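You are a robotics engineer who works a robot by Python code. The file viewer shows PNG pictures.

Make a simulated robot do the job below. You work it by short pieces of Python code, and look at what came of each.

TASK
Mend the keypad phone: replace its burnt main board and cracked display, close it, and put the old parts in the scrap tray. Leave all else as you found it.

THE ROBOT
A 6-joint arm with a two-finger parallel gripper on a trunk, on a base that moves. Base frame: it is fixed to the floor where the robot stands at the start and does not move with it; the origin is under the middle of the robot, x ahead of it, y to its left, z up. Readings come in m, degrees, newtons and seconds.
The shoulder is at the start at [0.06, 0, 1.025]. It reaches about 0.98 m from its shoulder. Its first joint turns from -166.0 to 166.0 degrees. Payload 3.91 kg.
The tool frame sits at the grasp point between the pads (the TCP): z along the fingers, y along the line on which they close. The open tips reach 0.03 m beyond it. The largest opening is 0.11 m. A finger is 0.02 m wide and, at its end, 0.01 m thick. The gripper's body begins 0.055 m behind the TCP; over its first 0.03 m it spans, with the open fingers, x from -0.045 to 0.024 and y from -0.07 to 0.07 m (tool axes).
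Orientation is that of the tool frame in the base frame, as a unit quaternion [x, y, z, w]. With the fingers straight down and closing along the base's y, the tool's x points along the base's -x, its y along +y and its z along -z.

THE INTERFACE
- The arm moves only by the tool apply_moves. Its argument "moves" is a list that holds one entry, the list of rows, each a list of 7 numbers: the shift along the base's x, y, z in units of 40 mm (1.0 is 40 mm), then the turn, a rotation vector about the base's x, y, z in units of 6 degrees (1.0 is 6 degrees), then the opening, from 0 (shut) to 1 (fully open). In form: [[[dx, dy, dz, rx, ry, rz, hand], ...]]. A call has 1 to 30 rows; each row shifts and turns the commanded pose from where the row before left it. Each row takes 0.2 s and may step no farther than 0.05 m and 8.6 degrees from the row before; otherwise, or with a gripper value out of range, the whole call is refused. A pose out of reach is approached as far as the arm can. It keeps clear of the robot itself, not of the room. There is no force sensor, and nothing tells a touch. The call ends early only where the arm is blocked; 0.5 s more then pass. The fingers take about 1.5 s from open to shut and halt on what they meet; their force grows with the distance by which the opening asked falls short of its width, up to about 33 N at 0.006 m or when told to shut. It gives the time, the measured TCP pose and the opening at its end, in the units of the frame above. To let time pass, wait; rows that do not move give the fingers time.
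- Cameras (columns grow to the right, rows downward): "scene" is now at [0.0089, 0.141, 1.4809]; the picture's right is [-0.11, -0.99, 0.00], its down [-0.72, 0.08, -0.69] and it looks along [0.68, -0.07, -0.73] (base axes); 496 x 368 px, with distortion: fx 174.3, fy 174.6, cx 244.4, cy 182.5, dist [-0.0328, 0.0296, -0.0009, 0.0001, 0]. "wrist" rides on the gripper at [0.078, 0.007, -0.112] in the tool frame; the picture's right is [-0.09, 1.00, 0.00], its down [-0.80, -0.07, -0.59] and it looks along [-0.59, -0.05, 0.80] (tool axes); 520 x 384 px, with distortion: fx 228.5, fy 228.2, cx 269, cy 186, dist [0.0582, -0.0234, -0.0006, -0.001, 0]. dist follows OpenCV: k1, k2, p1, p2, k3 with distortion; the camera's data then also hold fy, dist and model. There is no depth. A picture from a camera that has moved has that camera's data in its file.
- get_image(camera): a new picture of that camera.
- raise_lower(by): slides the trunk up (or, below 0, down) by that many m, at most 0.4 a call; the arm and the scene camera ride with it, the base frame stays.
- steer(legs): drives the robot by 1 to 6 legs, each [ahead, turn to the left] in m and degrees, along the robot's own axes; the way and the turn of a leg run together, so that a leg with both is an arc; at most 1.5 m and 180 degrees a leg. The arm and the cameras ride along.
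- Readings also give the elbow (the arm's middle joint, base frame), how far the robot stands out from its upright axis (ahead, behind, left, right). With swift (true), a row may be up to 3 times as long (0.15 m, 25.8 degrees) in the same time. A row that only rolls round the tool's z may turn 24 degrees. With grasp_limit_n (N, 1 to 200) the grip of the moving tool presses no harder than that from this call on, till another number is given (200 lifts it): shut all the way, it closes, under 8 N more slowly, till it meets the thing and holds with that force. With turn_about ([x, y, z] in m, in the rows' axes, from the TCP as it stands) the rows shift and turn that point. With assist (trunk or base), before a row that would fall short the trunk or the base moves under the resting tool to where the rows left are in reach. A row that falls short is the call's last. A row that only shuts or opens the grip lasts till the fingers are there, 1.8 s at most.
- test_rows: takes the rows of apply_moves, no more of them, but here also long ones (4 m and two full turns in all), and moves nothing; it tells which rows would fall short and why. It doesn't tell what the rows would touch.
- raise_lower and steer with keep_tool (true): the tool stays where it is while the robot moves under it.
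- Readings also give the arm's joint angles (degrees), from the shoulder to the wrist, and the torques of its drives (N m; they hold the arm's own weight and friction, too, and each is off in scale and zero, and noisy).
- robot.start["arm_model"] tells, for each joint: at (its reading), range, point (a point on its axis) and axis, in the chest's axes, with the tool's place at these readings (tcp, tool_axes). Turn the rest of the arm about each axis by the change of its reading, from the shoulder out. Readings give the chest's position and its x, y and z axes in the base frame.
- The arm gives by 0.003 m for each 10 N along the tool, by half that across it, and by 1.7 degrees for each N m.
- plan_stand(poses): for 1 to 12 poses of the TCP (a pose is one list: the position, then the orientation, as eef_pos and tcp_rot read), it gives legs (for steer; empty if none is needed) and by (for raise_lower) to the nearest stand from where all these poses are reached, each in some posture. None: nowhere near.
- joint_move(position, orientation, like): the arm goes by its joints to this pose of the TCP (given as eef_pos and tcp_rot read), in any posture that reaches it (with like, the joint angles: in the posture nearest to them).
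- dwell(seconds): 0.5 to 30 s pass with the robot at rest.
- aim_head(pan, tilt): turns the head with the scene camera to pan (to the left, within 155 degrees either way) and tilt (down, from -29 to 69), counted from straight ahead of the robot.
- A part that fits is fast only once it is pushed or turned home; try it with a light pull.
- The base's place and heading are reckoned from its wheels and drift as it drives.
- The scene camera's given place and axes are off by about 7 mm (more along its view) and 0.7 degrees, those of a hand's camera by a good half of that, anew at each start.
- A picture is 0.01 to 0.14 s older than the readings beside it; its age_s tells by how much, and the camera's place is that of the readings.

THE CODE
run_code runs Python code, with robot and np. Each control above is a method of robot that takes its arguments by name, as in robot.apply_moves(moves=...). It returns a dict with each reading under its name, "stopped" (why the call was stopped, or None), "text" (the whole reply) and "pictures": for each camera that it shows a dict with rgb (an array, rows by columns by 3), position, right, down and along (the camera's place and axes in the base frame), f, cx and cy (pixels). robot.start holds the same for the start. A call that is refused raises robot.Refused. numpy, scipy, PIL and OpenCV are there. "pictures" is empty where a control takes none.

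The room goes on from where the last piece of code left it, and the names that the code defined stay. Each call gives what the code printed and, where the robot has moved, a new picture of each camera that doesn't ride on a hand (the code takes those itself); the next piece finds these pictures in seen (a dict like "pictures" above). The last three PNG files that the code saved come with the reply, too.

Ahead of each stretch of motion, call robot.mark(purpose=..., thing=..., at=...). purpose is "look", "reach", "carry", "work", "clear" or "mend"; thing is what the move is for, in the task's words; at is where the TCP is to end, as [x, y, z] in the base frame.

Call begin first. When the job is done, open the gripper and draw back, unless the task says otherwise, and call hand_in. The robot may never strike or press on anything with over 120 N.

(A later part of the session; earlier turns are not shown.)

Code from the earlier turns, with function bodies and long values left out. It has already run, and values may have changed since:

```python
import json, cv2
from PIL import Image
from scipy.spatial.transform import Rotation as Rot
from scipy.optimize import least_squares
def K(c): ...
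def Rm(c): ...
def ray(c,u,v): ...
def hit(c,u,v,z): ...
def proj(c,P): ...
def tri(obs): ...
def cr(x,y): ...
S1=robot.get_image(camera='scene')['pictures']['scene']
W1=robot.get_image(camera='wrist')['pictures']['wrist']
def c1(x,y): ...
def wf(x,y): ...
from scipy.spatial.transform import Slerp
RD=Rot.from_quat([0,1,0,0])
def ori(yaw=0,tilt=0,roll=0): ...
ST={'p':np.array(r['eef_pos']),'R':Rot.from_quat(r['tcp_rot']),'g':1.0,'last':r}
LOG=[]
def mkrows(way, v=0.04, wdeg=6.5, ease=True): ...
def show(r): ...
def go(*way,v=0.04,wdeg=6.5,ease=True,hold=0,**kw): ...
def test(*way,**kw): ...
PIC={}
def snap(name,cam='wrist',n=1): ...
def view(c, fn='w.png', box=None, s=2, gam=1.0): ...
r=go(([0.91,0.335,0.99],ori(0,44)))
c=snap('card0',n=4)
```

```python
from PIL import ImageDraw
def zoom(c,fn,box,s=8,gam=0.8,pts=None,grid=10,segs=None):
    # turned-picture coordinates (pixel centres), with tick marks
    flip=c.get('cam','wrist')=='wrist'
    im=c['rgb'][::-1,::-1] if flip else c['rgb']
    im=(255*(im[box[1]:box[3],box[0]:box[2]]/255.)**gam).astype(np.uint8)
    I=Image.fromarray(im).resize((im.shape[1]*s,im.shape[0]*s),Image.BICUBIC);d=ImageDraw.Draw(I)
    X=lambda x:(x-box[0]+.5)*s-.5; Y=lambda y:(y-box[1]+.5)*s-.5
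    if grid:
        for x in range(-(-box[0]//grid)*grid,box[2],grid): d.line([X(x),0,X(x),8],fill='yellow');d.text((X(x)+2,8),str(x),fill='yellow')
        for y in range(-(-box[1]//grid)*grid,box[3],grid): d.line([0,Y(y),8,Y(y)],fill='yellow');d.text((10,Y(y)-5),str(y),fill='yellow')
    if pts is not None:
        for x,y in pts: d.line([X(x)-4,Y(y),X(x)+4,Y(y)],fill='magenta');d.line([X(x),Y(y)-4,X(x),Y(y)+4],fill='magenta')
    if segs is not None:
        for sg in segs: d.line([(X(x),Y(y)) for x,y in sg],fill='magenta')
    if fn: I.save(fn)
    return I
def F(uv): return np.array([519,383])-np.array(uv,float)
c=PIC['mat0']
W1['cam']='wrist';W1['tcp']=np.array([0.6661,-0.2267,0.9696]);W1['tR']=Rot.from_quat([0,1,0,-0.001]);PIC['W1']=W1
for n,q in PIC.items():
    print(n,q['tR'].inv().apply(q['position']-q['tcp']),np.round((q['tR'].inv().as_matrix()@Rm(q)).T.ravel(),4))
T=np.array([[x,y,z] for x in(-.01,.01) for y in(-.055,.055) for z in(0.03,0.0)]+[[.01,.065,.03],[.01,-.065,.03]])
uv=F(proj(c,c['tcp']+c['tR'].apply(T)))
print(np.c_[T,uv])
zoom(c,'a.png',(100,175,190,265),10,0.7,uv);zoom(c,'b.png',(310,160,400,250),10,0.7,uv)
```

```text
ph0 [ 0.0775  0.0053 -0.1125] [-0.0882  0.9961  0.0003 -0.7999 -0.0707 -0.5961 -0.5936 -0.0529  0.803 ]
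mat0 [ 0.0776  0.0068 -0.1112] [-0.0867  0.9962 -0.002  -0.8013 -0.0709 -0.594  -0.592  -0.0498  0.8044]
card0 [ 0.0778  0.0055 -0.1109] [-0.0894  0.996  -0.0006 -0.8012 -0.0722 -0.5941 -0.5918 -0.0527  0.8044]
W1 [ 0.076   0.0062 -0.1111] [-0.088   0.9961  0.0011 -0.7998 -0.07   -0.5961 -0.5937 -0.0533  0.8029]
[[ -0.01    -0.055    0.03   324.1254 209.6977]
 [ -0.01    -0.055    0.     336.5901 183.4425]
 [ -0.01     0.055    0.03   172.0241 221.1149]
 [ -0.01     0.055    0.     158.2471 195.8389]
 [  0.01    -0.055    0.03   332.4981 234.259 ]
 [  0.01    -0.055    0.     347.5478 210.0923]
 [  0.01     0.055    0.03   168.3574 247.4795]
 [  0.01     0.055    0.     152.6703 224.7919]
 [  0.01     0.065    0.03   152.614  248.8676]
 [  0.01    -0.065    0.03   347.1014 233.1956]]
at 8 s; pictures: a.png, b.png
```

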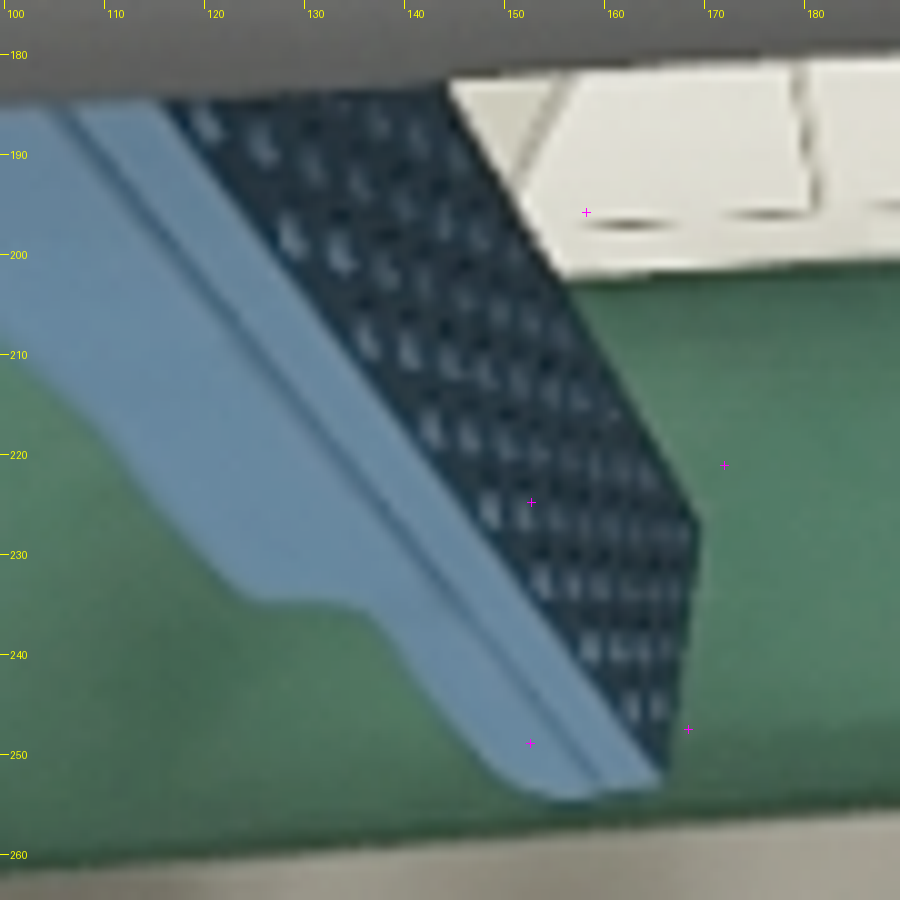

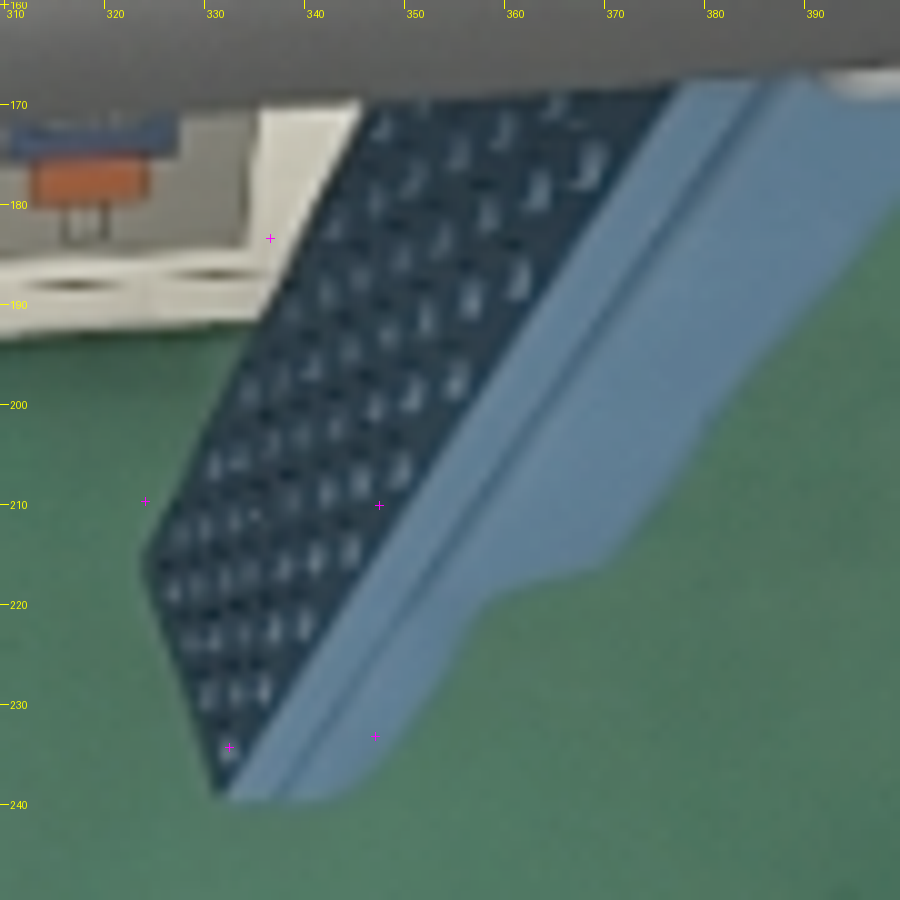

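```python
# nominal mount = mean of given
Ms=[(q['tR'].inv().apply(q['position']-q['tcp']),q['tR'].inv()*Rot.from_matrix(Rm(q))) for q in PIC.values()]
MN_t=np.array([0.0776,0.0064,-0.1116]);MN_R=Rot.concatenate([m[1] for m in Ms]).mean()
print(MN_R.as_matrix().T)
CAL={'t':MN_t.copy(),'R':MN_R}
KW=K(W1);DW=np.array(W1['dist'],float)
def pcam(q):
    x=q[:,0]/q[:,2];y=q[:,1]/q[:,2];r2=x*x+y*y;k1,k2,p1,p2,_=DW
    f=1+k1*r2+k2*r2*r2
    xd=x*f+2*p1*x*y+p2*(r2+2*x*x);yd=y*f+p1*(r2+2*y*y)+2*p2*x*y
    return np.c_[519-(KW[0,0]*xd+KW[0,2]),383-(KW[1,1]*yd+KW[1,2])]   # turned-picture pixels
def ptool(T,cal=None):
    cal=cal or CAL;return pcam(cal['R'].inv().apply(np.atleast_2d(T)-cal['t']))
def toolpose(c):
    if 'P' not in c:
        R2=Rot.from_matrix(Rm(c))*MN_R.inv();Rr=Rot.concatenate([R2,c['tR']]).mean()
        p2=c['position']-Rr.apply(MN_t);c['P0']=(p2+c['tcp'])/2;c['R0']=Rr;c['P']=c['P0'].copy();c['R']=Rr;c['pcam']=p2;c['Rcam']=R2
    return c['P'],c['R']
def pw(c,X,cal=None):
    P,R=toolpose(c);return ptool(R.inv().apply(np.atleast_2d(X)-P),cal)
def rayw(c,uv):
    P,R=toolpose(c);u,v=F(uv)
    n=cv2.undistortPoints(np.array([[[u,v]]],float),KW,DW)[0,0]
    d=(R*CAL['R']).apply([n[0],n[1],1.]);return P+R.apply(CAL['t']),d/np.linalg.norm(d)
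def hitw(c,uv,z):
    o,d=rayw(c,uv);return o+d*(z-o[2])/d[2]
def triw(obs):
    A=np.zeros((3,3));b=np.zeros(3)
    for c,uv in obs:
        o,d=rayw(c,uv);M=np.eye(3)-np.outer(d,d);A+=M;b+=M@o
    P=np.linalg.solve(A,b);return P,[np.round(pw(c,P)[0]-uv,1) for c,uv in obs]
def ortho(c,z,cx,cy,hx,hy,res=0.00025,yaw=0):
    # image up = +x (turned by yaw), image left = +y
    a=np.arange(hx,-hx-1e-9,-res);b=np.arange(hy,-hy-1e-9,-res);A,B=np.meshgrid(a,b,indexing='ij')
    cs,sn=np.cos(np.radians(yaw)),np.sin(np.radians(yaw))
    X=np.c_[cx+cs*A.ravel()-sn*B.ravel(),cy+sn*A.ravel()+cs*B.ravel(),np.full(A.size,z)]
    uv=pw(c,X).astype(np.float32)
    return cv2.remap(np.ascontiguousarray(c['rgb'][::-1,::-1]),uv[:,0].reshape(A.shape),uv[:,1].reshape(A.shape),cv2.INTER_CUBIC)
def oshow(lst,fn,gam=0.75,step=0.01):
    ims=[]
    for (c,z,cx,cy,hx,hy,res,yaw) in lst:
        im=(255*(ortho(c,z,cx,cy,hx,hy,res,yaw)/255.)**gam).astype(np.uint8);I=Image.fromarray(im);d=ImageDraw.Draw(I)
        for k in range(-int(hx/step),int(hx/step)+1):
            y=(hx-k*step)/res;d.line([0,y,8,y],fill='yellow');d.text((10,y-5),'%d'%round(k*step*1000),fill='yellow')
        for k in range(-int(hy/step),int(hy/step)+1):
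            x=(hy-k*step)/res;d.line([x,0,x,8],fill='yellow');d.text((x-5,9),'%d'%round(k*step*1000),fill='yellow')
        ims.append(np.array(I))
    H=max(i.shape[0] for i in ims)
    Image.fromarray(np.hstack([np.pad(i,((0,H-i.shape[0]),(0,4),(0,0))) for i in ims])).save(fn)
FT=np.array([[-.01,.055,.03],[.01,.055,.03],[-.01,-.055,.03],[.01,-.055,.03]])
FU=np.array([[169.5,226.7],[165.8,252.7],[323.6,215.5],[331.3,239.6]])
s_=least_squares(lambda x:(ptool(FT,{'t':MN_t+x,'R':MN_R})-FU).ravel(),np.zeros(3));print(s_.x,s_.fun)
CAL['t']=MN_t+s_.x
for q in PIC.values(): toolpose(q);print(q['pcam'],q['tcp'])
oshow([(PIC[n],0.80,0.735,0.003,0.11,0.07,0.00025,0) for n in('W1','ph0')],'a.png')
```

```text
[[-0.0881  0.9961 -0.0003]
 [-0.8005 -0.071  -0.5951]
 [-0.5928 -0.0522  0.8037]]
[-0.0034 -0.0006 -0.0006] [ 0.2114 -0.2827  0.0315  0.7843 -0.496  -0.8205  0.2301  0.2129]
[0.7214 0.0006 0.9398] [0.7213 0.0018 0.9389]
[0.7769 0.3363 0.9493] [0.7769 0.3357 0.9498]
[0.9125 0.334  0.9902] [0.9122 0.3349 0.9909]
[ 0.6677 -0.227   0.9692] [ 0.6661 -0.2267  0.9696]
at 8 s; pictures: a.png
```

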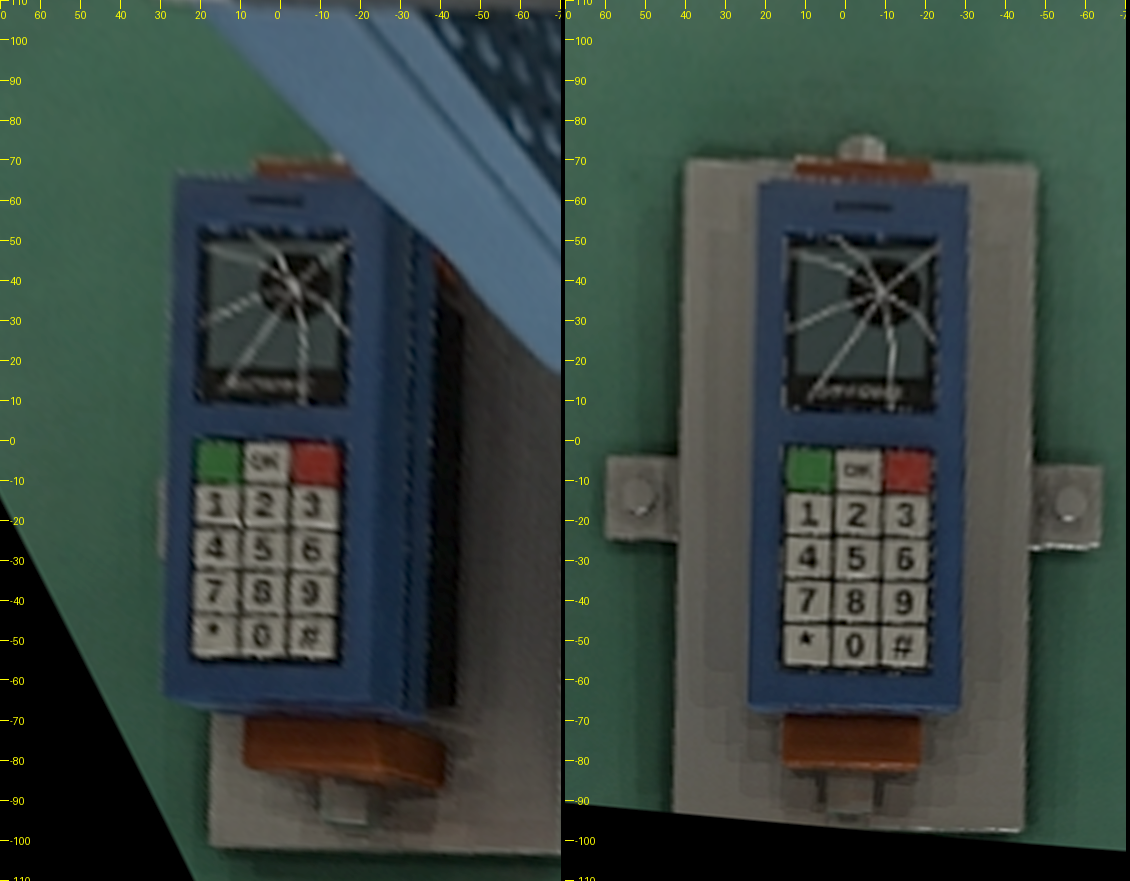

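```python
OFF=np.array([0.0017,0.0005,0.0])   # mean of (read - commanded)
ST['p']=ST['p']+OFF
robot.mark(purpose='reach',thing='front cover of the keypad phone',at=[0.735,0.0,0.865])
r=go(([0.775,0.125,0.915],ori(-1,12),0.9))
c=snap('ph1',n=3);view(c,'a.png',None,2,0.8)
r=go(([0.735,0.0,0.865],ori(-1,0),0.68))
c=snap('ph2',n=3);view(c,'w.png',None,2,0.8)
```

```text
t 10.8 pos [0.7751, 0.124, 0.9154] err mm [ 0.1 -1.   0.4] rot err [ 0.2  -0.18  0.21] w 0.0998 stop None tq [0.54, -13.47, -0.51, -3.48, -0.03, -0.01, -0.32]
t 12.7 pos [0.7357, -0.0009, 0.8649] err mm [ 0.7 -0.9 -0.1] rot err [ 0.23 -0.12 -0.03] w 0.0747 stop None tq [0.45, -12.94, -0.4, -3.19, 0.0, 0.04, -0.26]
at 13 s; pictures: scene, a.png, w.png
```

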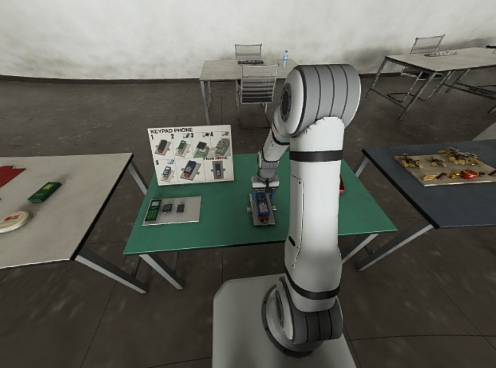

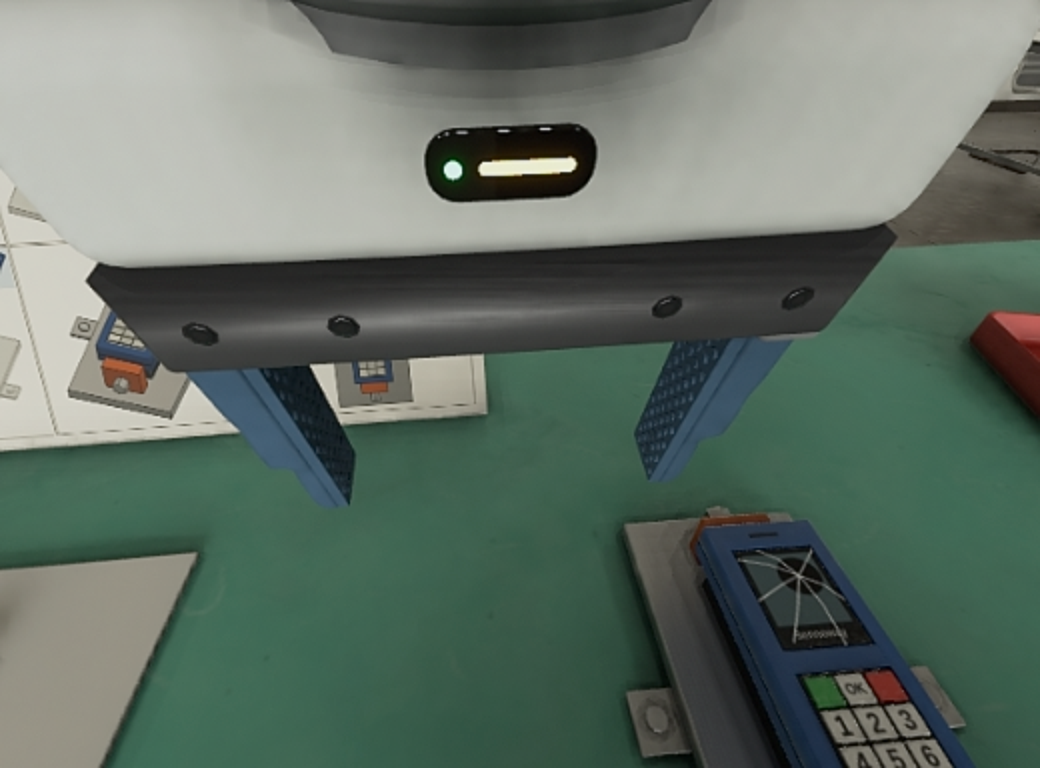

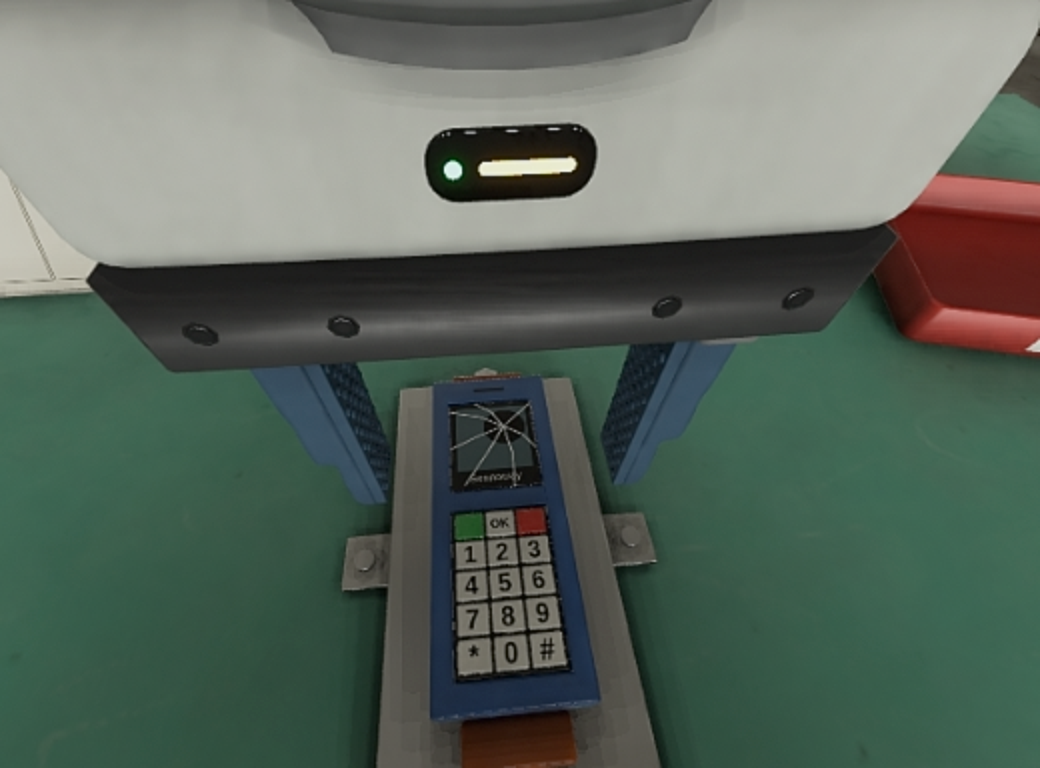

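```python
def gray(im): return cv2.cvtColor(im,cv2.COLOR_RGB2GRAY).astype(np.float32)
def match(cref,c,X,h=0.008,res=0.00025,srch=0.006,blur=2.0):
    a=cv2.GaussianBlur(gray(ortho(cref,X[2],X[0],X[1],h,h,res)),(0,0),blur)
    b=cv2.GaussianBlur(gray(ortho(c,X[2],X[0],X[1],h+srch,h+srch,res)),(0,0),blur)
    m=cv2.matchTemplate(b,a,cv2.TM_CCOEFF_NORMED);i,j=np.unravel_index(m.argmax(),m.shape);sc=m[i,j]
    if not(0<i<m.shape[0]-1 and 0<j<m.shape[1]-1): return None,0
    di=.5*(m[i-1,j]-m[i+1,j])/(m[i-1,j]-2*m[i,j]+m[i+1,j]);dj=.5*(m[i,j-1]-m[i,j+1])/(m[i,j-1]-2*m[i,j]+m[i,j+1])
    n=(m.shape[0]-1)/2
    Y=np.array(X)+[-(i+di-n)*res,-(j+dj-n)*res,0]
    return pw(c,Y)[0],sc
def inview(c,X,m=10):
    u,v=pw(c,X)[0];return m<u<519-m and 190<v<383-m
c=PIC['ph2']
for n in('ph1','ph2'): toolpose(PIC[n])
zoom(PIC['ph1'],'a.png',(150,205,200,265),14,0.7);zoom(PIC['ph1'],'b.png',(300,195,350,255),14,0.7)
A=np.hstack([np.array(zoom(PIC['ph1'],None,(150,205,200,265),12,0.7,ptool(FT*[1,.0998/.11,1]))),np.array(zoom(PIC['ph1'],None,(300,195,350,255),12,0.7,ptool(FT*[1,.0998/.11,1])))])
B=np.hstack([np.array(zoom(PIC['ph2'],None,(165,205,215,265),12,0.7,ptool(FT*[1,.0747/.11,1]))),np.array(zoom(PIC['ph2'],None,(285,195,335,255),12,0.7,ptool(FT*[1,.0747/.11,1])))])
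Image.fromarray(A).save('a.png');Image.fromarray(B).save('b.png')
oshow([(PIC[n],0.806,0.735,0.0,0.10,0.045,0.00025,0) for n in('W1','ph0','ph1','ph2')],'w.png')
```

```text
at 13 s; pictures: a.png, b.png, w.png
```

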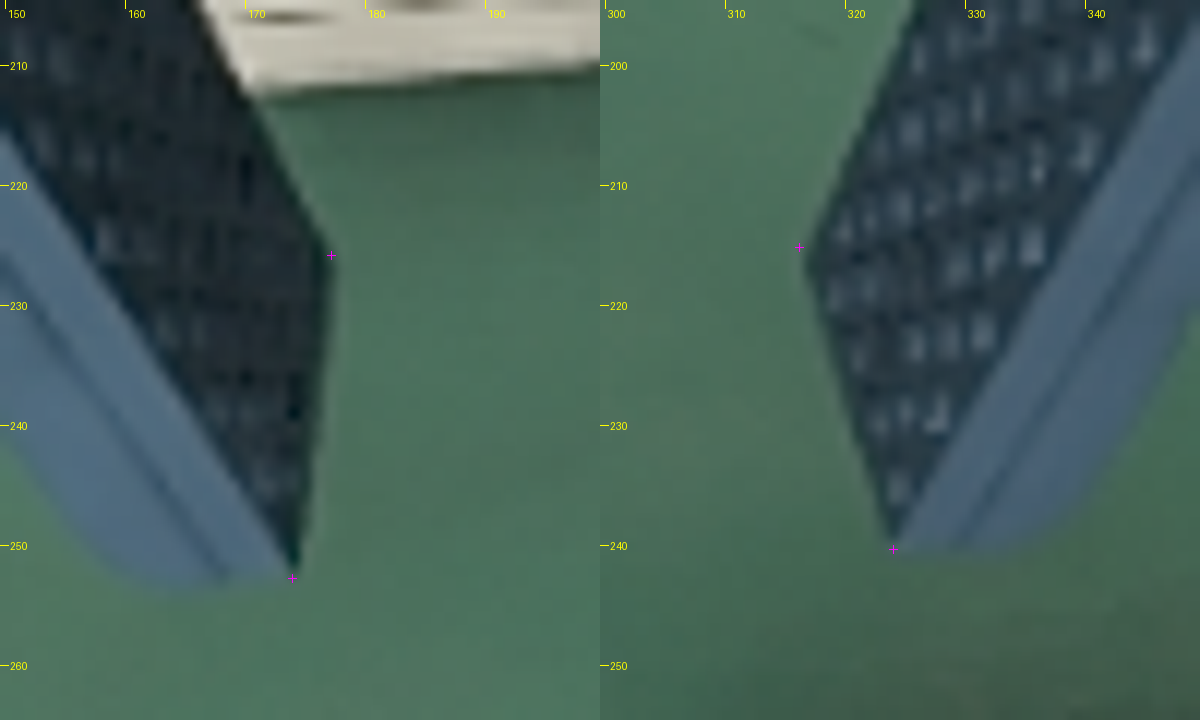

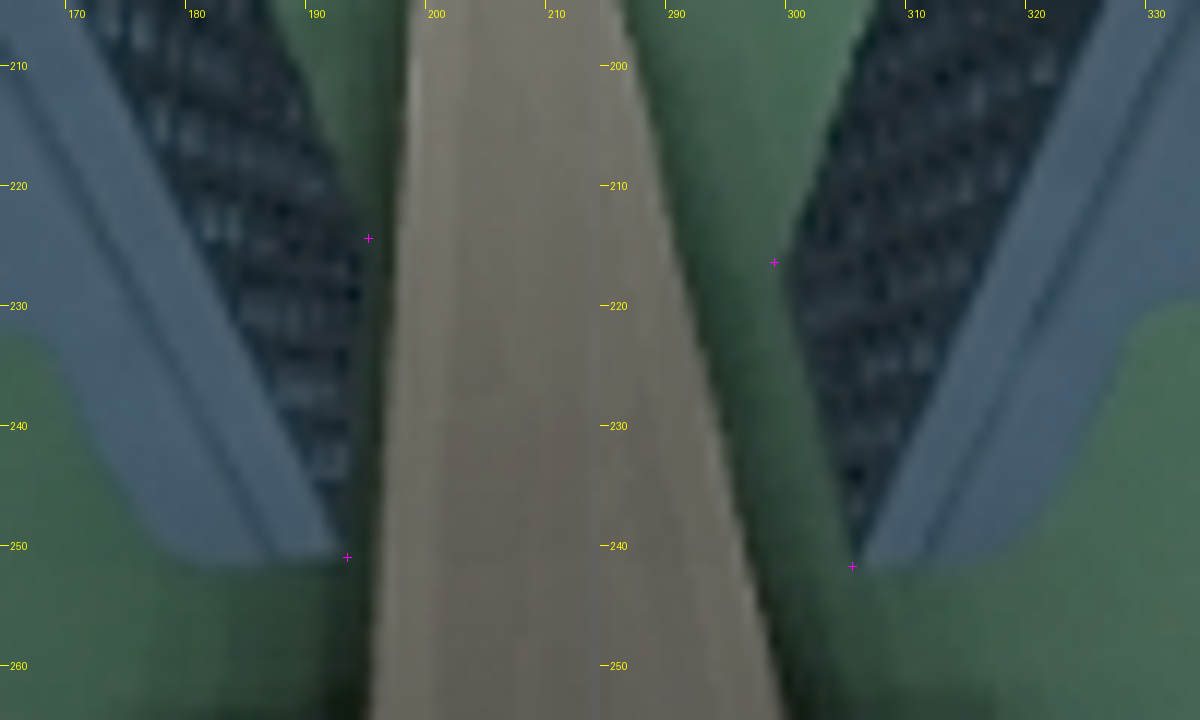

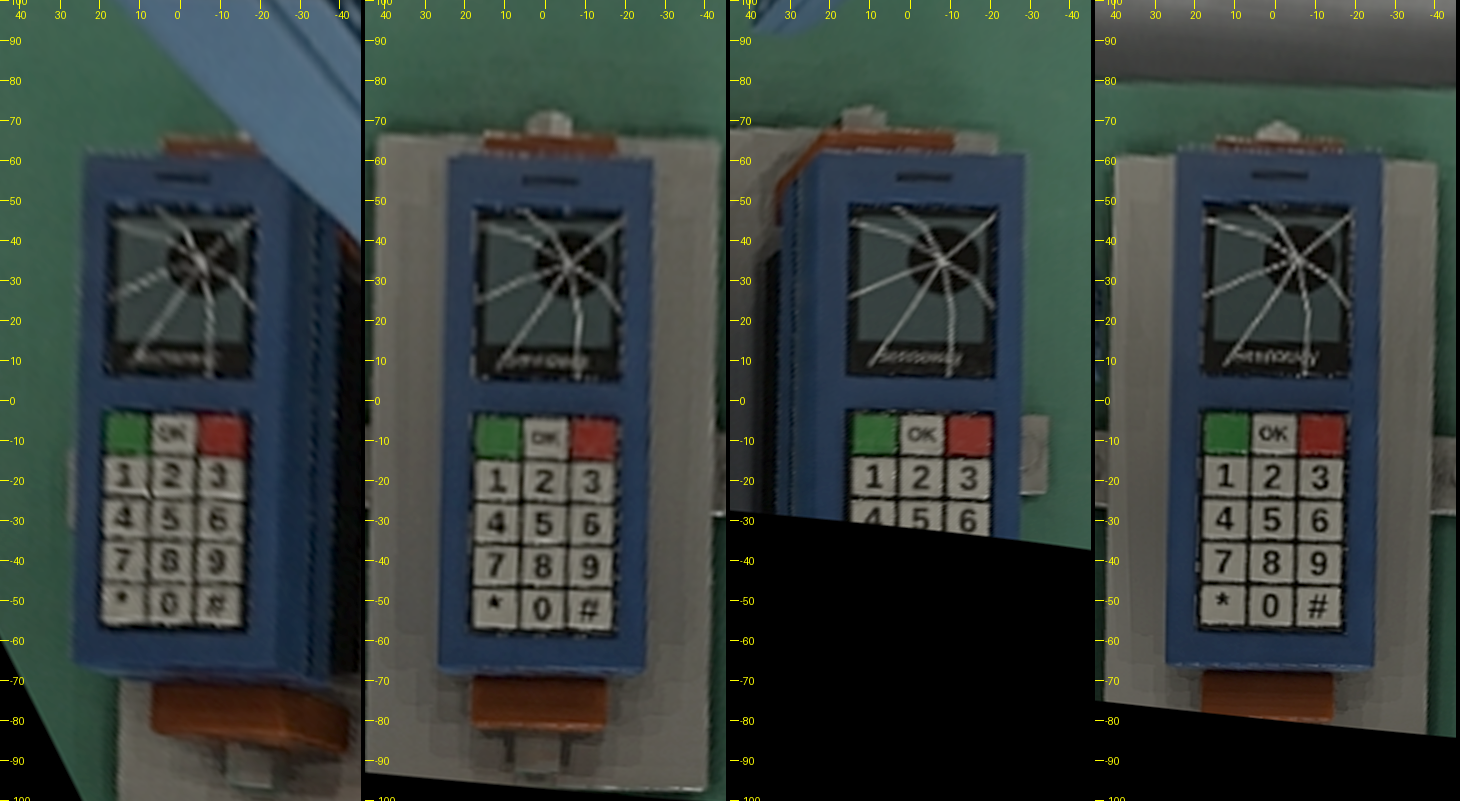

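```python
CMD={'W1':([0.6676,-0.2266,0.9696],Rot.from_quat([0,1,0,-0.0005])),'ph0':([0.7215,0.0001,0.94],ori()),'mat0':([0.7765,0.3351,0.95],ori(0,3)),'card0':([0.9115,0.3351,0.99],ori(0,44)),
'ph1':([0.7748,0.1246,0.915],ori(-1,12)),'ph2':([0.7348,-0.0004,0.865],ori(-1,0))}
def setprior(n,p=None,R=None):
    c=PIC[n];toolpose(c)
    if p is None: p,R=CMD[n]
    c['P0']=(c['pcam']+c['tcp']+np.array(p))/3;c['R0']=Rot.concatenate([c['Rcam'],c['tR'],R]).mean();c['P']=c['P0'].copy();c['R']=c['R0']
for n in CMD: setprior(n)
FOBS=[(FT,FU),(FT*[1,.0995/.11,1],np.array([[177.3,226.2],[174.3,252.2],[316.4,216.2],[323.9,240.2]])),(FT*[1,.0747/.11,1],np.array([[195.0,225.2],[193.2,250.9],[299.4,217.3],[306.0,241.7]]))]
PTS={};OBS={}
def addpt(name,X,ref,others,h=0.008,thr=0.8,srch=0.006):
    X=np.array(X,float);o={ref:pw(PIC[ref],X)[0]}
    for n in others:
        if not inview(PIC[n],X): continue
        uv,sc=match(PIC[ref],PIC[n],X,h,srch=srch)
        if sc>thr:o[n]=uv
    if len(o)>1: PTS[name]=X;OBS[name]=o
def BA(fixcal=False,sp=0.0005,sr=0.12,verbose=True,planes=()):
    names=sorted({n for o in OBS.values() for n in o});pn=list(OBS)
    def unpack(x):
        cal={'t':MN_t+x[:3],'R':Rot.from_rotvec(x[3:6])*MN_R} if not fixcal else CAL
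        po={n:(PIC[n]['P0']+x[8+6*i:11+6*i],Rot.from_rotvec(x[11+6*i:14+6*i])*PIC[n]['R0']) for i,n in enumerate(names)}
        return cal,po,x[8+6*len(names):].reshape(-1,3)
    idx={n:[j for j,k in enumerate(pn) if n in OBS[k]] for n in names};UV={n:np.array([OBS[pn[j]][n] for j in idx[n]]) for n in names}
    def res(x):
        cal,po,X=unpack(x);r=[x[:3]/0.004,x[3:6]/np.radians(0.4),x[6:8]/0.0007]
        for T,U in FOBS: r.append(((ptool(T+np.c_[np.sign(T[:,0])*x[6],0*T[:,0],0*T[:,0]+x[7]],cal)-U)/0.4).ravel())
        for i,n in enumerate(names):
            r+= [x[8+6*i:11+6*i]/sp,x[11+6*i:14+6*i]/np.radians(sr)]
            r.append(((ptool(po[n][1].inv().apply(X[idx[n]]-po[n][0]),cal)-UV[n])/0.25).ravel())
        for pl in planes:
            jj=[j for j,k in enumerate(pn) if k.startswith(pl)]
            if jj: r.append((X[jj,2]-X[jj,2].mean())/0.0002)
        return np.concatenate(r)
    x0=np.r_[CAL['t']-MN_t,(CAL['R']*MN_R.inv()).as_rotvec(),0,0,np.zeros(6*len(names)),np.array([PTS[k] for k in pn]).ravel()]
    s=least_squares(res,x0,x_scale=0.001,loss='soft_l1');cal,po,X=unpack(s.x)
    CAL.update(cal)
    for n in names: PIC[n]['P'],PIC[n]['R']=po[n]
    for j,k in enumerate(pn): PTS[k]=X[j]
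    if verbose:
        cov=np.linalg.inv(s.jac.T@s.jac)
        print('mount dt mm',s.x[:3]*1e3,'drot',np.degrees(s.x[3:6]),'finger',s.x[6:8]*1e3,'sd',np.sqrt(np.diag(cov))[:3]*1e3,np.degrees(np.sqrt(np.diag(cov))[3:6]))
        for i,n in enumerate(names):
            e=pw(PIC[n],X[idx[n]])-UV[n];print(n,len(idx[n]),'dp',np.round(s.x[8+6*i:11+6*i]*1e3,2),'dr',np.round(np.degrees(s.x[11+6*i:14+6*i]),2),'rms',np.round(np.sqrt((e**2).mean()),2))
ZT=0.806
def collect(zk,zd,zt,zb,zm):
    for i,x in enumerate((0.7205,0.710,0.699,0.6885)):
        for j,y in enumerate((0.006,-0.0055)): addpt('key%d%d'%(i,j),[x,y,zk],'ph2',['W1','ph0','ph1'],0.007,srch=0.004)
    addpt('dsp0',[0.770,-0.005,zd],'ph2',['W1','ph0','ph1'],0.007,srch=0.004)
    addpt('dsp1',[0.750,-0.001,zd],'ph2',['W1','ph0','ph1'],0.007,srch=0.004)
    addpt('spk',[0.791,-0.001,zt],'ph2',['W1','ph0','ph1'],0.004,srch=0.003)
    addpt('boltL',hitw(PIC['ph2'],(183,280),zb),'ph2',['ph0','ph1','mat0'],0.012,0.7)
    addpt('boltR',hitw(PIC['ph2'],(315,268),zb),'ph2',['ph0','W1'],0.012,0.7)
    addpt('matFR',hitw(PIC['mat0'],(271,250.5),zm),'mat0',['ph0','ph1'],0.012,0.7,0.01)
collect(.806,.805,.806,.756,.757)
print({k:list(o) for k,o in OBS.items()})
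BA(planes=('key',))
for k in PTS: print(k,PTS[k])
```

```text
{'key00': ['ph2', 'W1', 'ph0', 'ph1'], 'key01': ['ph2', 'W1', 'ph0', 'ph1'], 'key10': ['ph2', 'W1', 'ph0', 'ph1'], 'key11': ['ph2', 'W1', 'ph0', 'ph1'], 'key20': ['ph2', 'W1', 'ph0'], 'key21': ['ph2', 'W1', 'ph0'], 'key30': ['ph2', 'W1', 'ph0'], 'key31': ['ph2', 'W1', 'ph0'], 'dsp0': ['ph2', 'W1', 'ph0', 'ph1'], 'dsp1': ['ph2', 'W1', 'ph0', 'ph1'], 'spk': ['ph2', 'W1', 'ph0', 'ph1'], 'boltL': ['ph2', 'ph0'], 'boltR': ['ph2', 'ph0', 'W1'], 'matFR': ['mat0', 'ph0', 'ph1']}
mount dt mm [-3.4552 -0.6405 -0.3811] drot [ 0.0451 -0.0841 -0.1209] finger [-0.4121 -0.1362] sd [0.6493 0.5073 0.8163] [0.155  0.2552 0.0949]
W1 12 dp [-0.03  0.1   0.14] dr [ 0.04 -0.   -0.  ] rms 0.23
mat0 1 dp [ 0.05 -0.08  0.03] dr [-0.02 -0.01 -0.  ] rms 0.02
ph0 14 dp [ 0.31  0.02 -0.14] dr [-0.03 -0.01 -0.02] rms 0.25
ph1 8 dp [-0.55  0.53  0.09] dr [ 0.05  0.01 -0.01] rms 0.13
ph2 13 dp [ 0.09 -0.68 -0.13] dr [-0.01  0.01  0.02] rms 0.08
key00 [0.7197 0.0052 0.8093]
key01 [ 0.7198 -0.0061  0.8093]
key10 [0.7094 0.0052 0.8093]
key11 [ 0.7094 -0.006   0.8093]
key20 [0.6986 0.0052 0.8093]
key21 [ 0.6986 -0.006   0.8093]
key30 [0.6883 0.0052 0.8093]
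key31 [ 0.6884 -0.006   0.8093]
dsp0 [ 0.7683 -0.0054  0.8081]
dsp1 [ 0.7487 -0.0015  0.8081]
spk [ 0.7898 -0.0012  0.808 ]
boltL [0.7339 0.0614 0.7576]
boltR [ 0.7313 -0.0633  0.76  ]
matFR [0.841  0.2996 0.7607]
at 13 s; pictures: none, as the robot has not moved
```

```python
def plane(c,O,ex,ey,w,h,res):
    a=np.arange(0,w,res);b=np.arange(0,h,res);A,B=np.meshgrid(a,b)
    X=np.array(O)+A.reshape(-1,1)*np.array(ex)+B.reshape(-1,1)*np.array(ey)
    uv=pw(c,X).astype(np.float32)
    return cv2.remap(np.ascontiguousarray(c['rgb'][::-1,::-1]),uv[:,0].reshape(A.shape),uv[:,1].reshape(A.shape),cv2.INTER_CUBIC)
def sides(lst,fn,ztop,hh=0.06,w=0.17,res=0.000125,gam=0.6):
    ims=[]
    for c,O,yaw in lst:
        im=plane(c,[O[0],O[1],ztop],[np.cos(np.radians(yaw)),np.sin(np.radians(yaw)),0],[0,0,-1],w,hh,res)
        I=Image.fromarray((255*(im/255.)**gam).astype(np.uint8));d=ImageDraw.Draw(I)
        for k in range(int(ztop*1000),int((ztop-hh)*1000),-1):
            y=(ztop-k/1000)/res
            for x0 in (0,I.size[0]//2):
                d.line([x0,y,x0+(10 if k%5==0 else 4),y],fill='yellow')
                if k%5==0:d.text((x0+12,y-5),str(k),fill='yellow')
        ims.append(np.array(I))
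    Image.fromarray(np.vstack(ims)).save(fn)
oshow([(PIC[n],0.808,0.7315,-0.0005,0.075,0.035,0.00016,-1) for n in('W1','ph1','ph2')],'w.png')
sides([(PIC['W1'],[0.645,-0.0248],-1),(PIC['ph1'],[0.645,0.0267],-1)],'a.png',0.815)
```

```text
at 13 s; pictures: w.png, a.png
```

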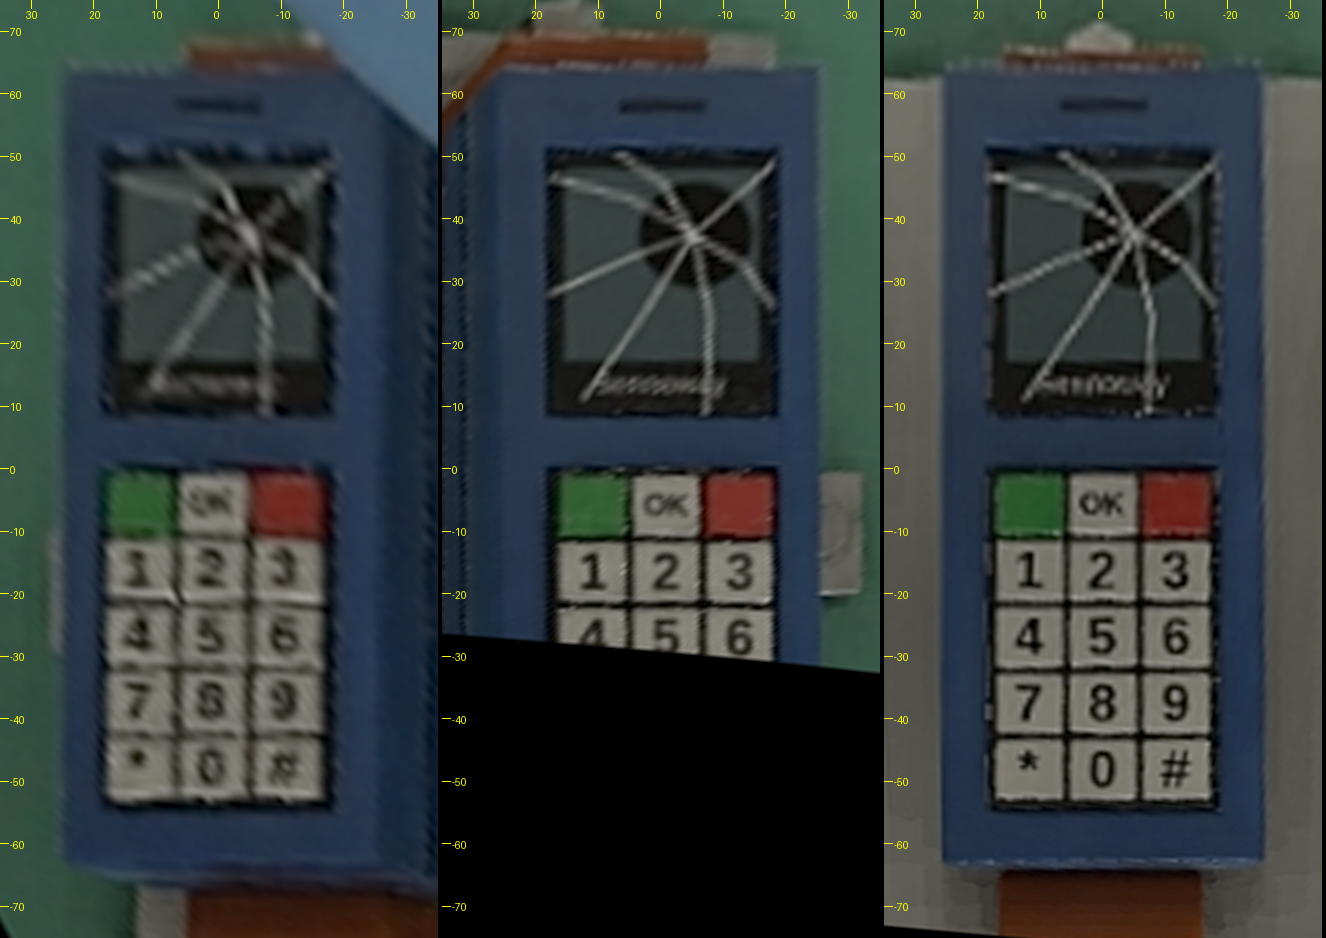

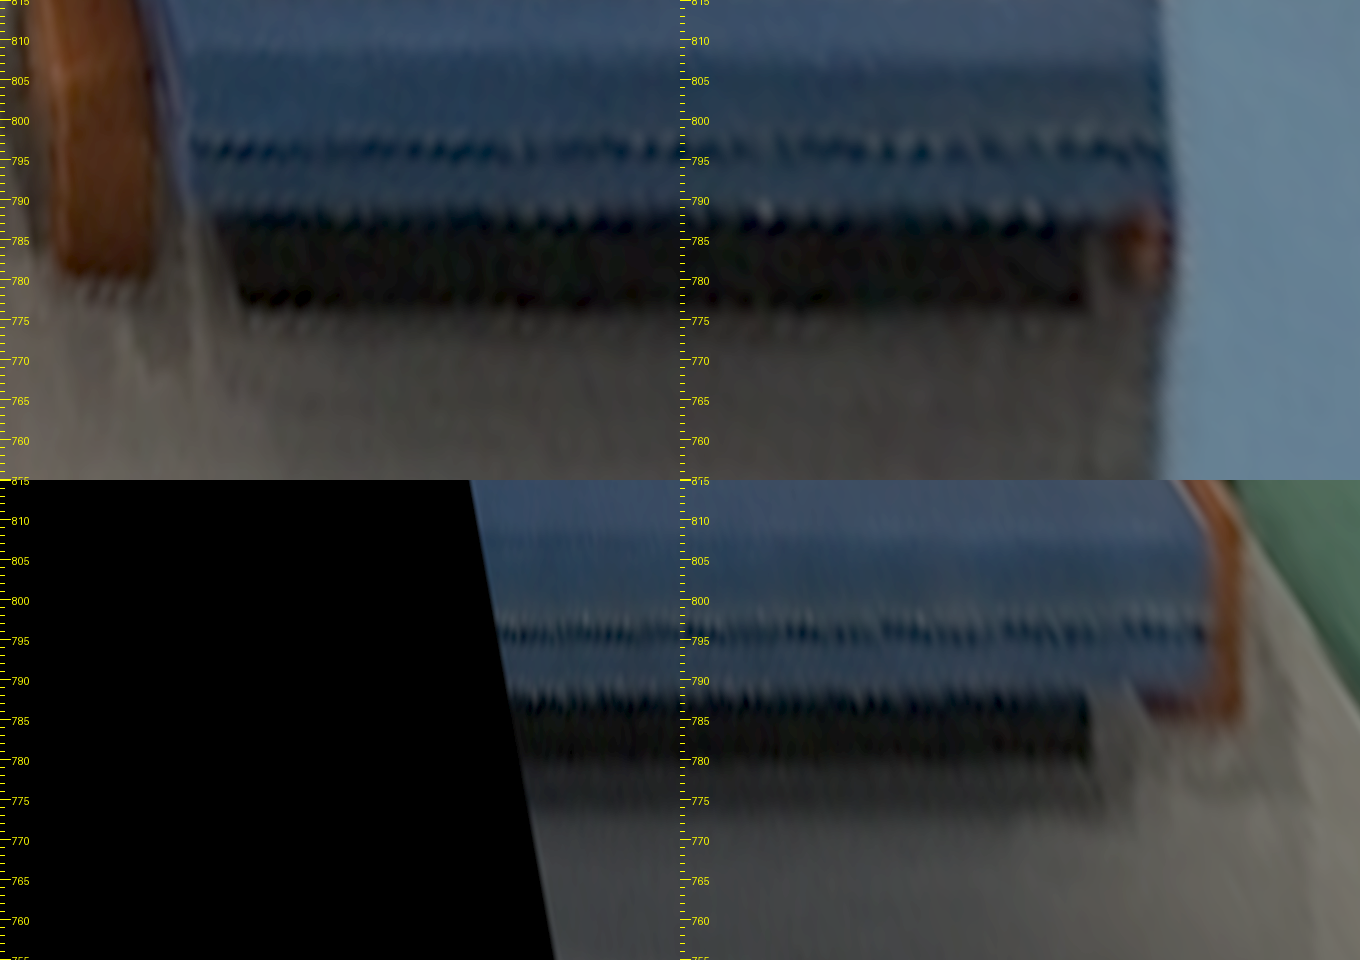

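```python
print(PIC['ph2']['P'],np.degrees((PIC['ph2']['R']*ori(-1).inv()).as_rotvec()),ST['p'])
ST['p']=ST['p']+[0,-0.0006,0]
PH=np.array([0.7318,-0.0008]);YAW=-1.0
def sp(name,n=2):
    c=snap(name,n=n);setprior(name,ST['p'],ST['R']);c['cmd']=ST['p'].copy();c['w']=ST['last']['width'];return c
robot.mark(purpose='reach',thing='front cover of the keypad phone',at=[*PH,0.8295])
r=go(([*PH,0.8295],ori(YAW),0.57),v=0.015)
c=sp('cov_pre');view(c,'a.png',(150,160,350,384),4,0.7)
r=go((None,None,0.0),grasp_limit_n=28)
c=sp('cov_grip');view(c,'w.png',(150,160,350,384),4,0.7)
```

```text
[ 0.7355 -0.0011  0.8648] [0.1411 0.0018 0.0254] [0.735 0.    0.865]
t 14.5 pos [0.7319, -0.0009, 0.8302] err mm [ 0.1 -0.1  0.7] rot err [ 0.23 -0.   -0.03] w 0.0624 stop None tq [0.5, -14.41, -0.25, -2.76, -0.03, 0.27, -0.27]
t 15.3 pos [0.7319, -0.0005, 0.8306] err mm [0.1 0.3 1.1] rot err [ 0.23 -0.   -0.03] w 0.0518 stop None tq [0.59, -14.41, -0.35, -2.59, 0.09, -0.36, -0.31]
at 15 s; pictures: scene, a.png, w.png
```

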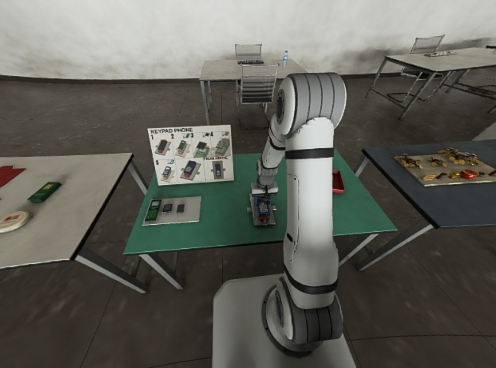

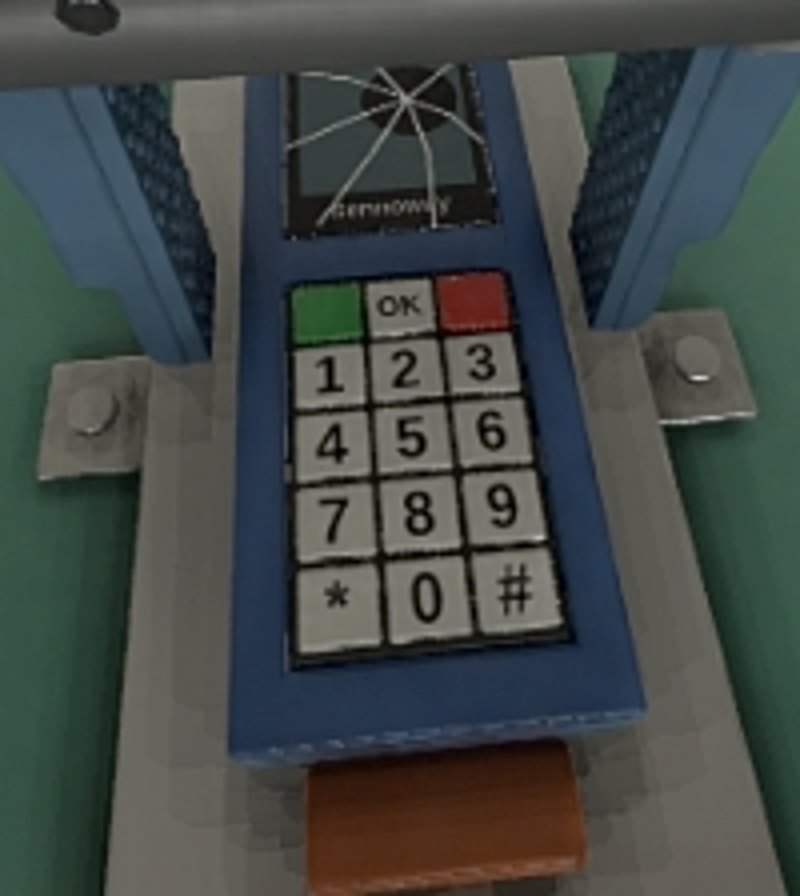

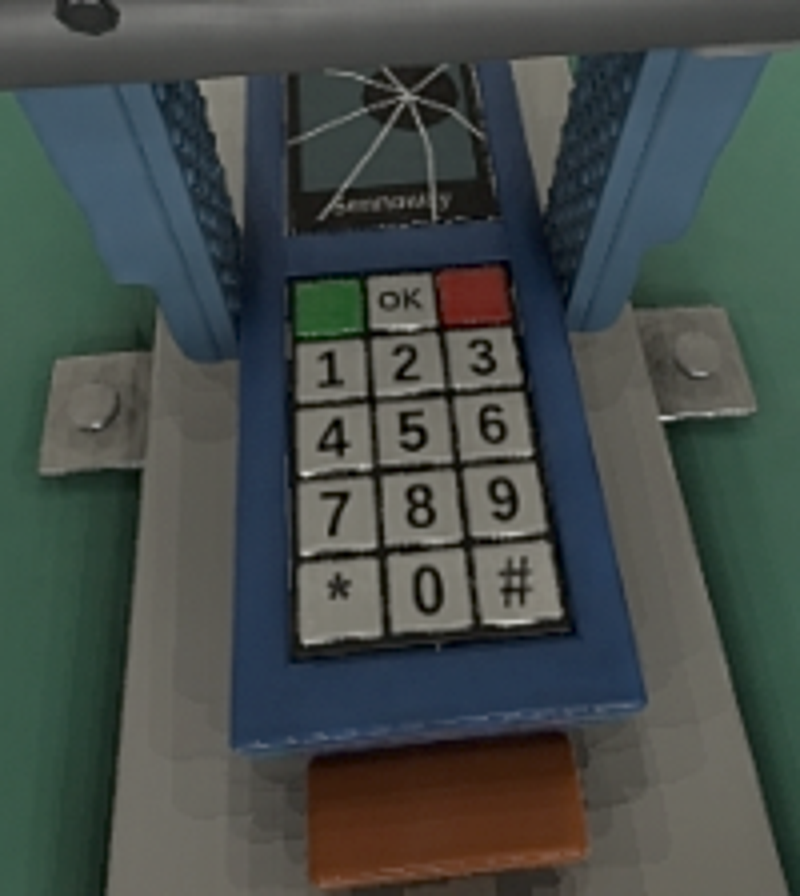

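```python
COVP=ST['p'].copy()
robot.mark(purpose='work',thing='front cover of the keypad phone',at=[*PH,0.8445])
r=go(([*PH,0.8445],),v=0.003)
c=sp('cov_up');view(c,'w.png',(150,160,350,384),4,0.7)
```

```text
t 16.9 pos [0.7332, -0.0008, 0.8446] err mm [1.4 0.  0.1] rot err [ 0.23  0.23 -0.03] w 0.0512 stop None tq [0.42, -14.02, -0.42, -2.94, -0.01, 0.25, -0.25]
at 17 s; pictures: scene, w.png
```

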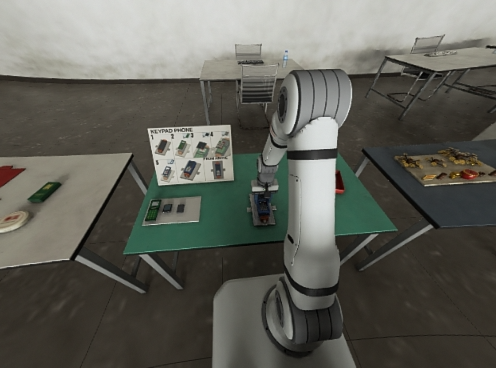

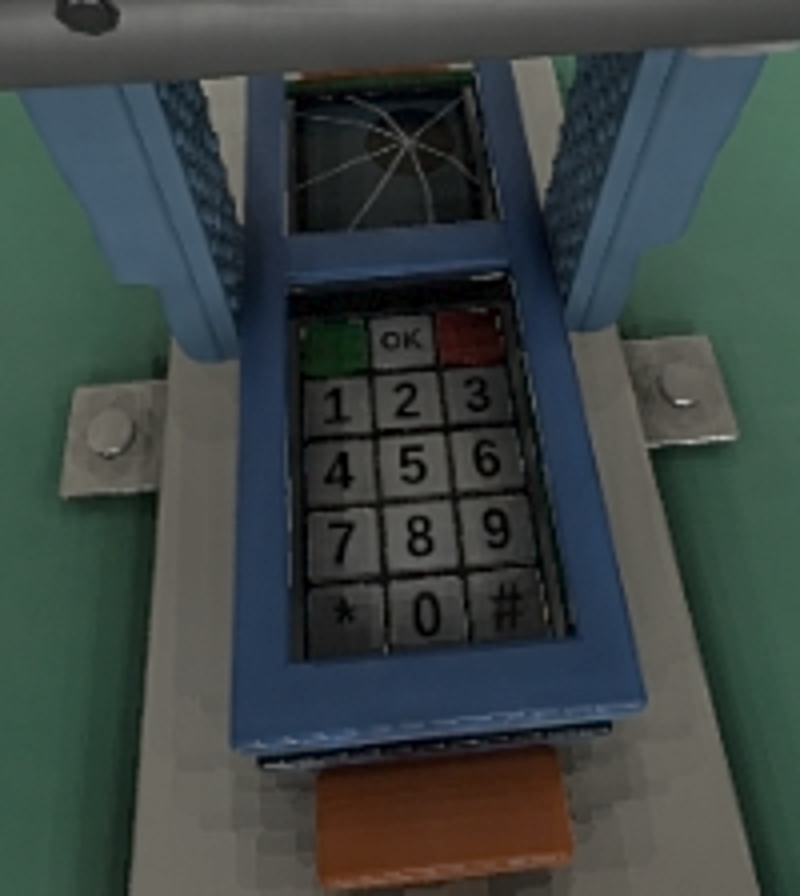

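```python
oshow([(PIC['mat0'],0.7607,0.77,0.42,0.09,0.16,0.00025,0)],'a.png')
for n,uv in (('ph1',(97.7,276)),('ph0',(31.3,225)),('mat0',(271,250.6))): print(n,hitw(PIC[n],uv,0.7607))
print(triw([(PIC['ph1'],(97.7,276)),(PIC['ph0'],(31.3,225)),(PIC['mat0'],(271,250.6))]))
for q in ((211,678),(495,657),(505,531)): print(hit(S1,*c1(*q),0.7607))
A=[np.array(zoom(PIC[n],None,b,12,0.8,pw(PIC[n],PTS['matFR']))) for n,b in(('ph1',(78,260,113,300)),('ph0',(12,210,47,250)),('mat0',(252,235,287,275)))]
Image.fromarray(np.hstack(A)).save('b.png')
```

```text
ph1 [0.8413 0.3003 0.7607]
ph0 [0.8398 0.299  0.7607]
mat0 [0.8408 0.2997 0.7607]
(array([0.8407, 0.2998, 0.7606]), [array([0.3, 0.5]), array([-0.3, -0.5]), array([-0.1,  0.1])])
[0.7001 0.5734 0.7607]
[0.696  0.311  0.7607]
[0.8501 0.3115 0.7607]
at 17 s; pictures: a.png, b.png
```

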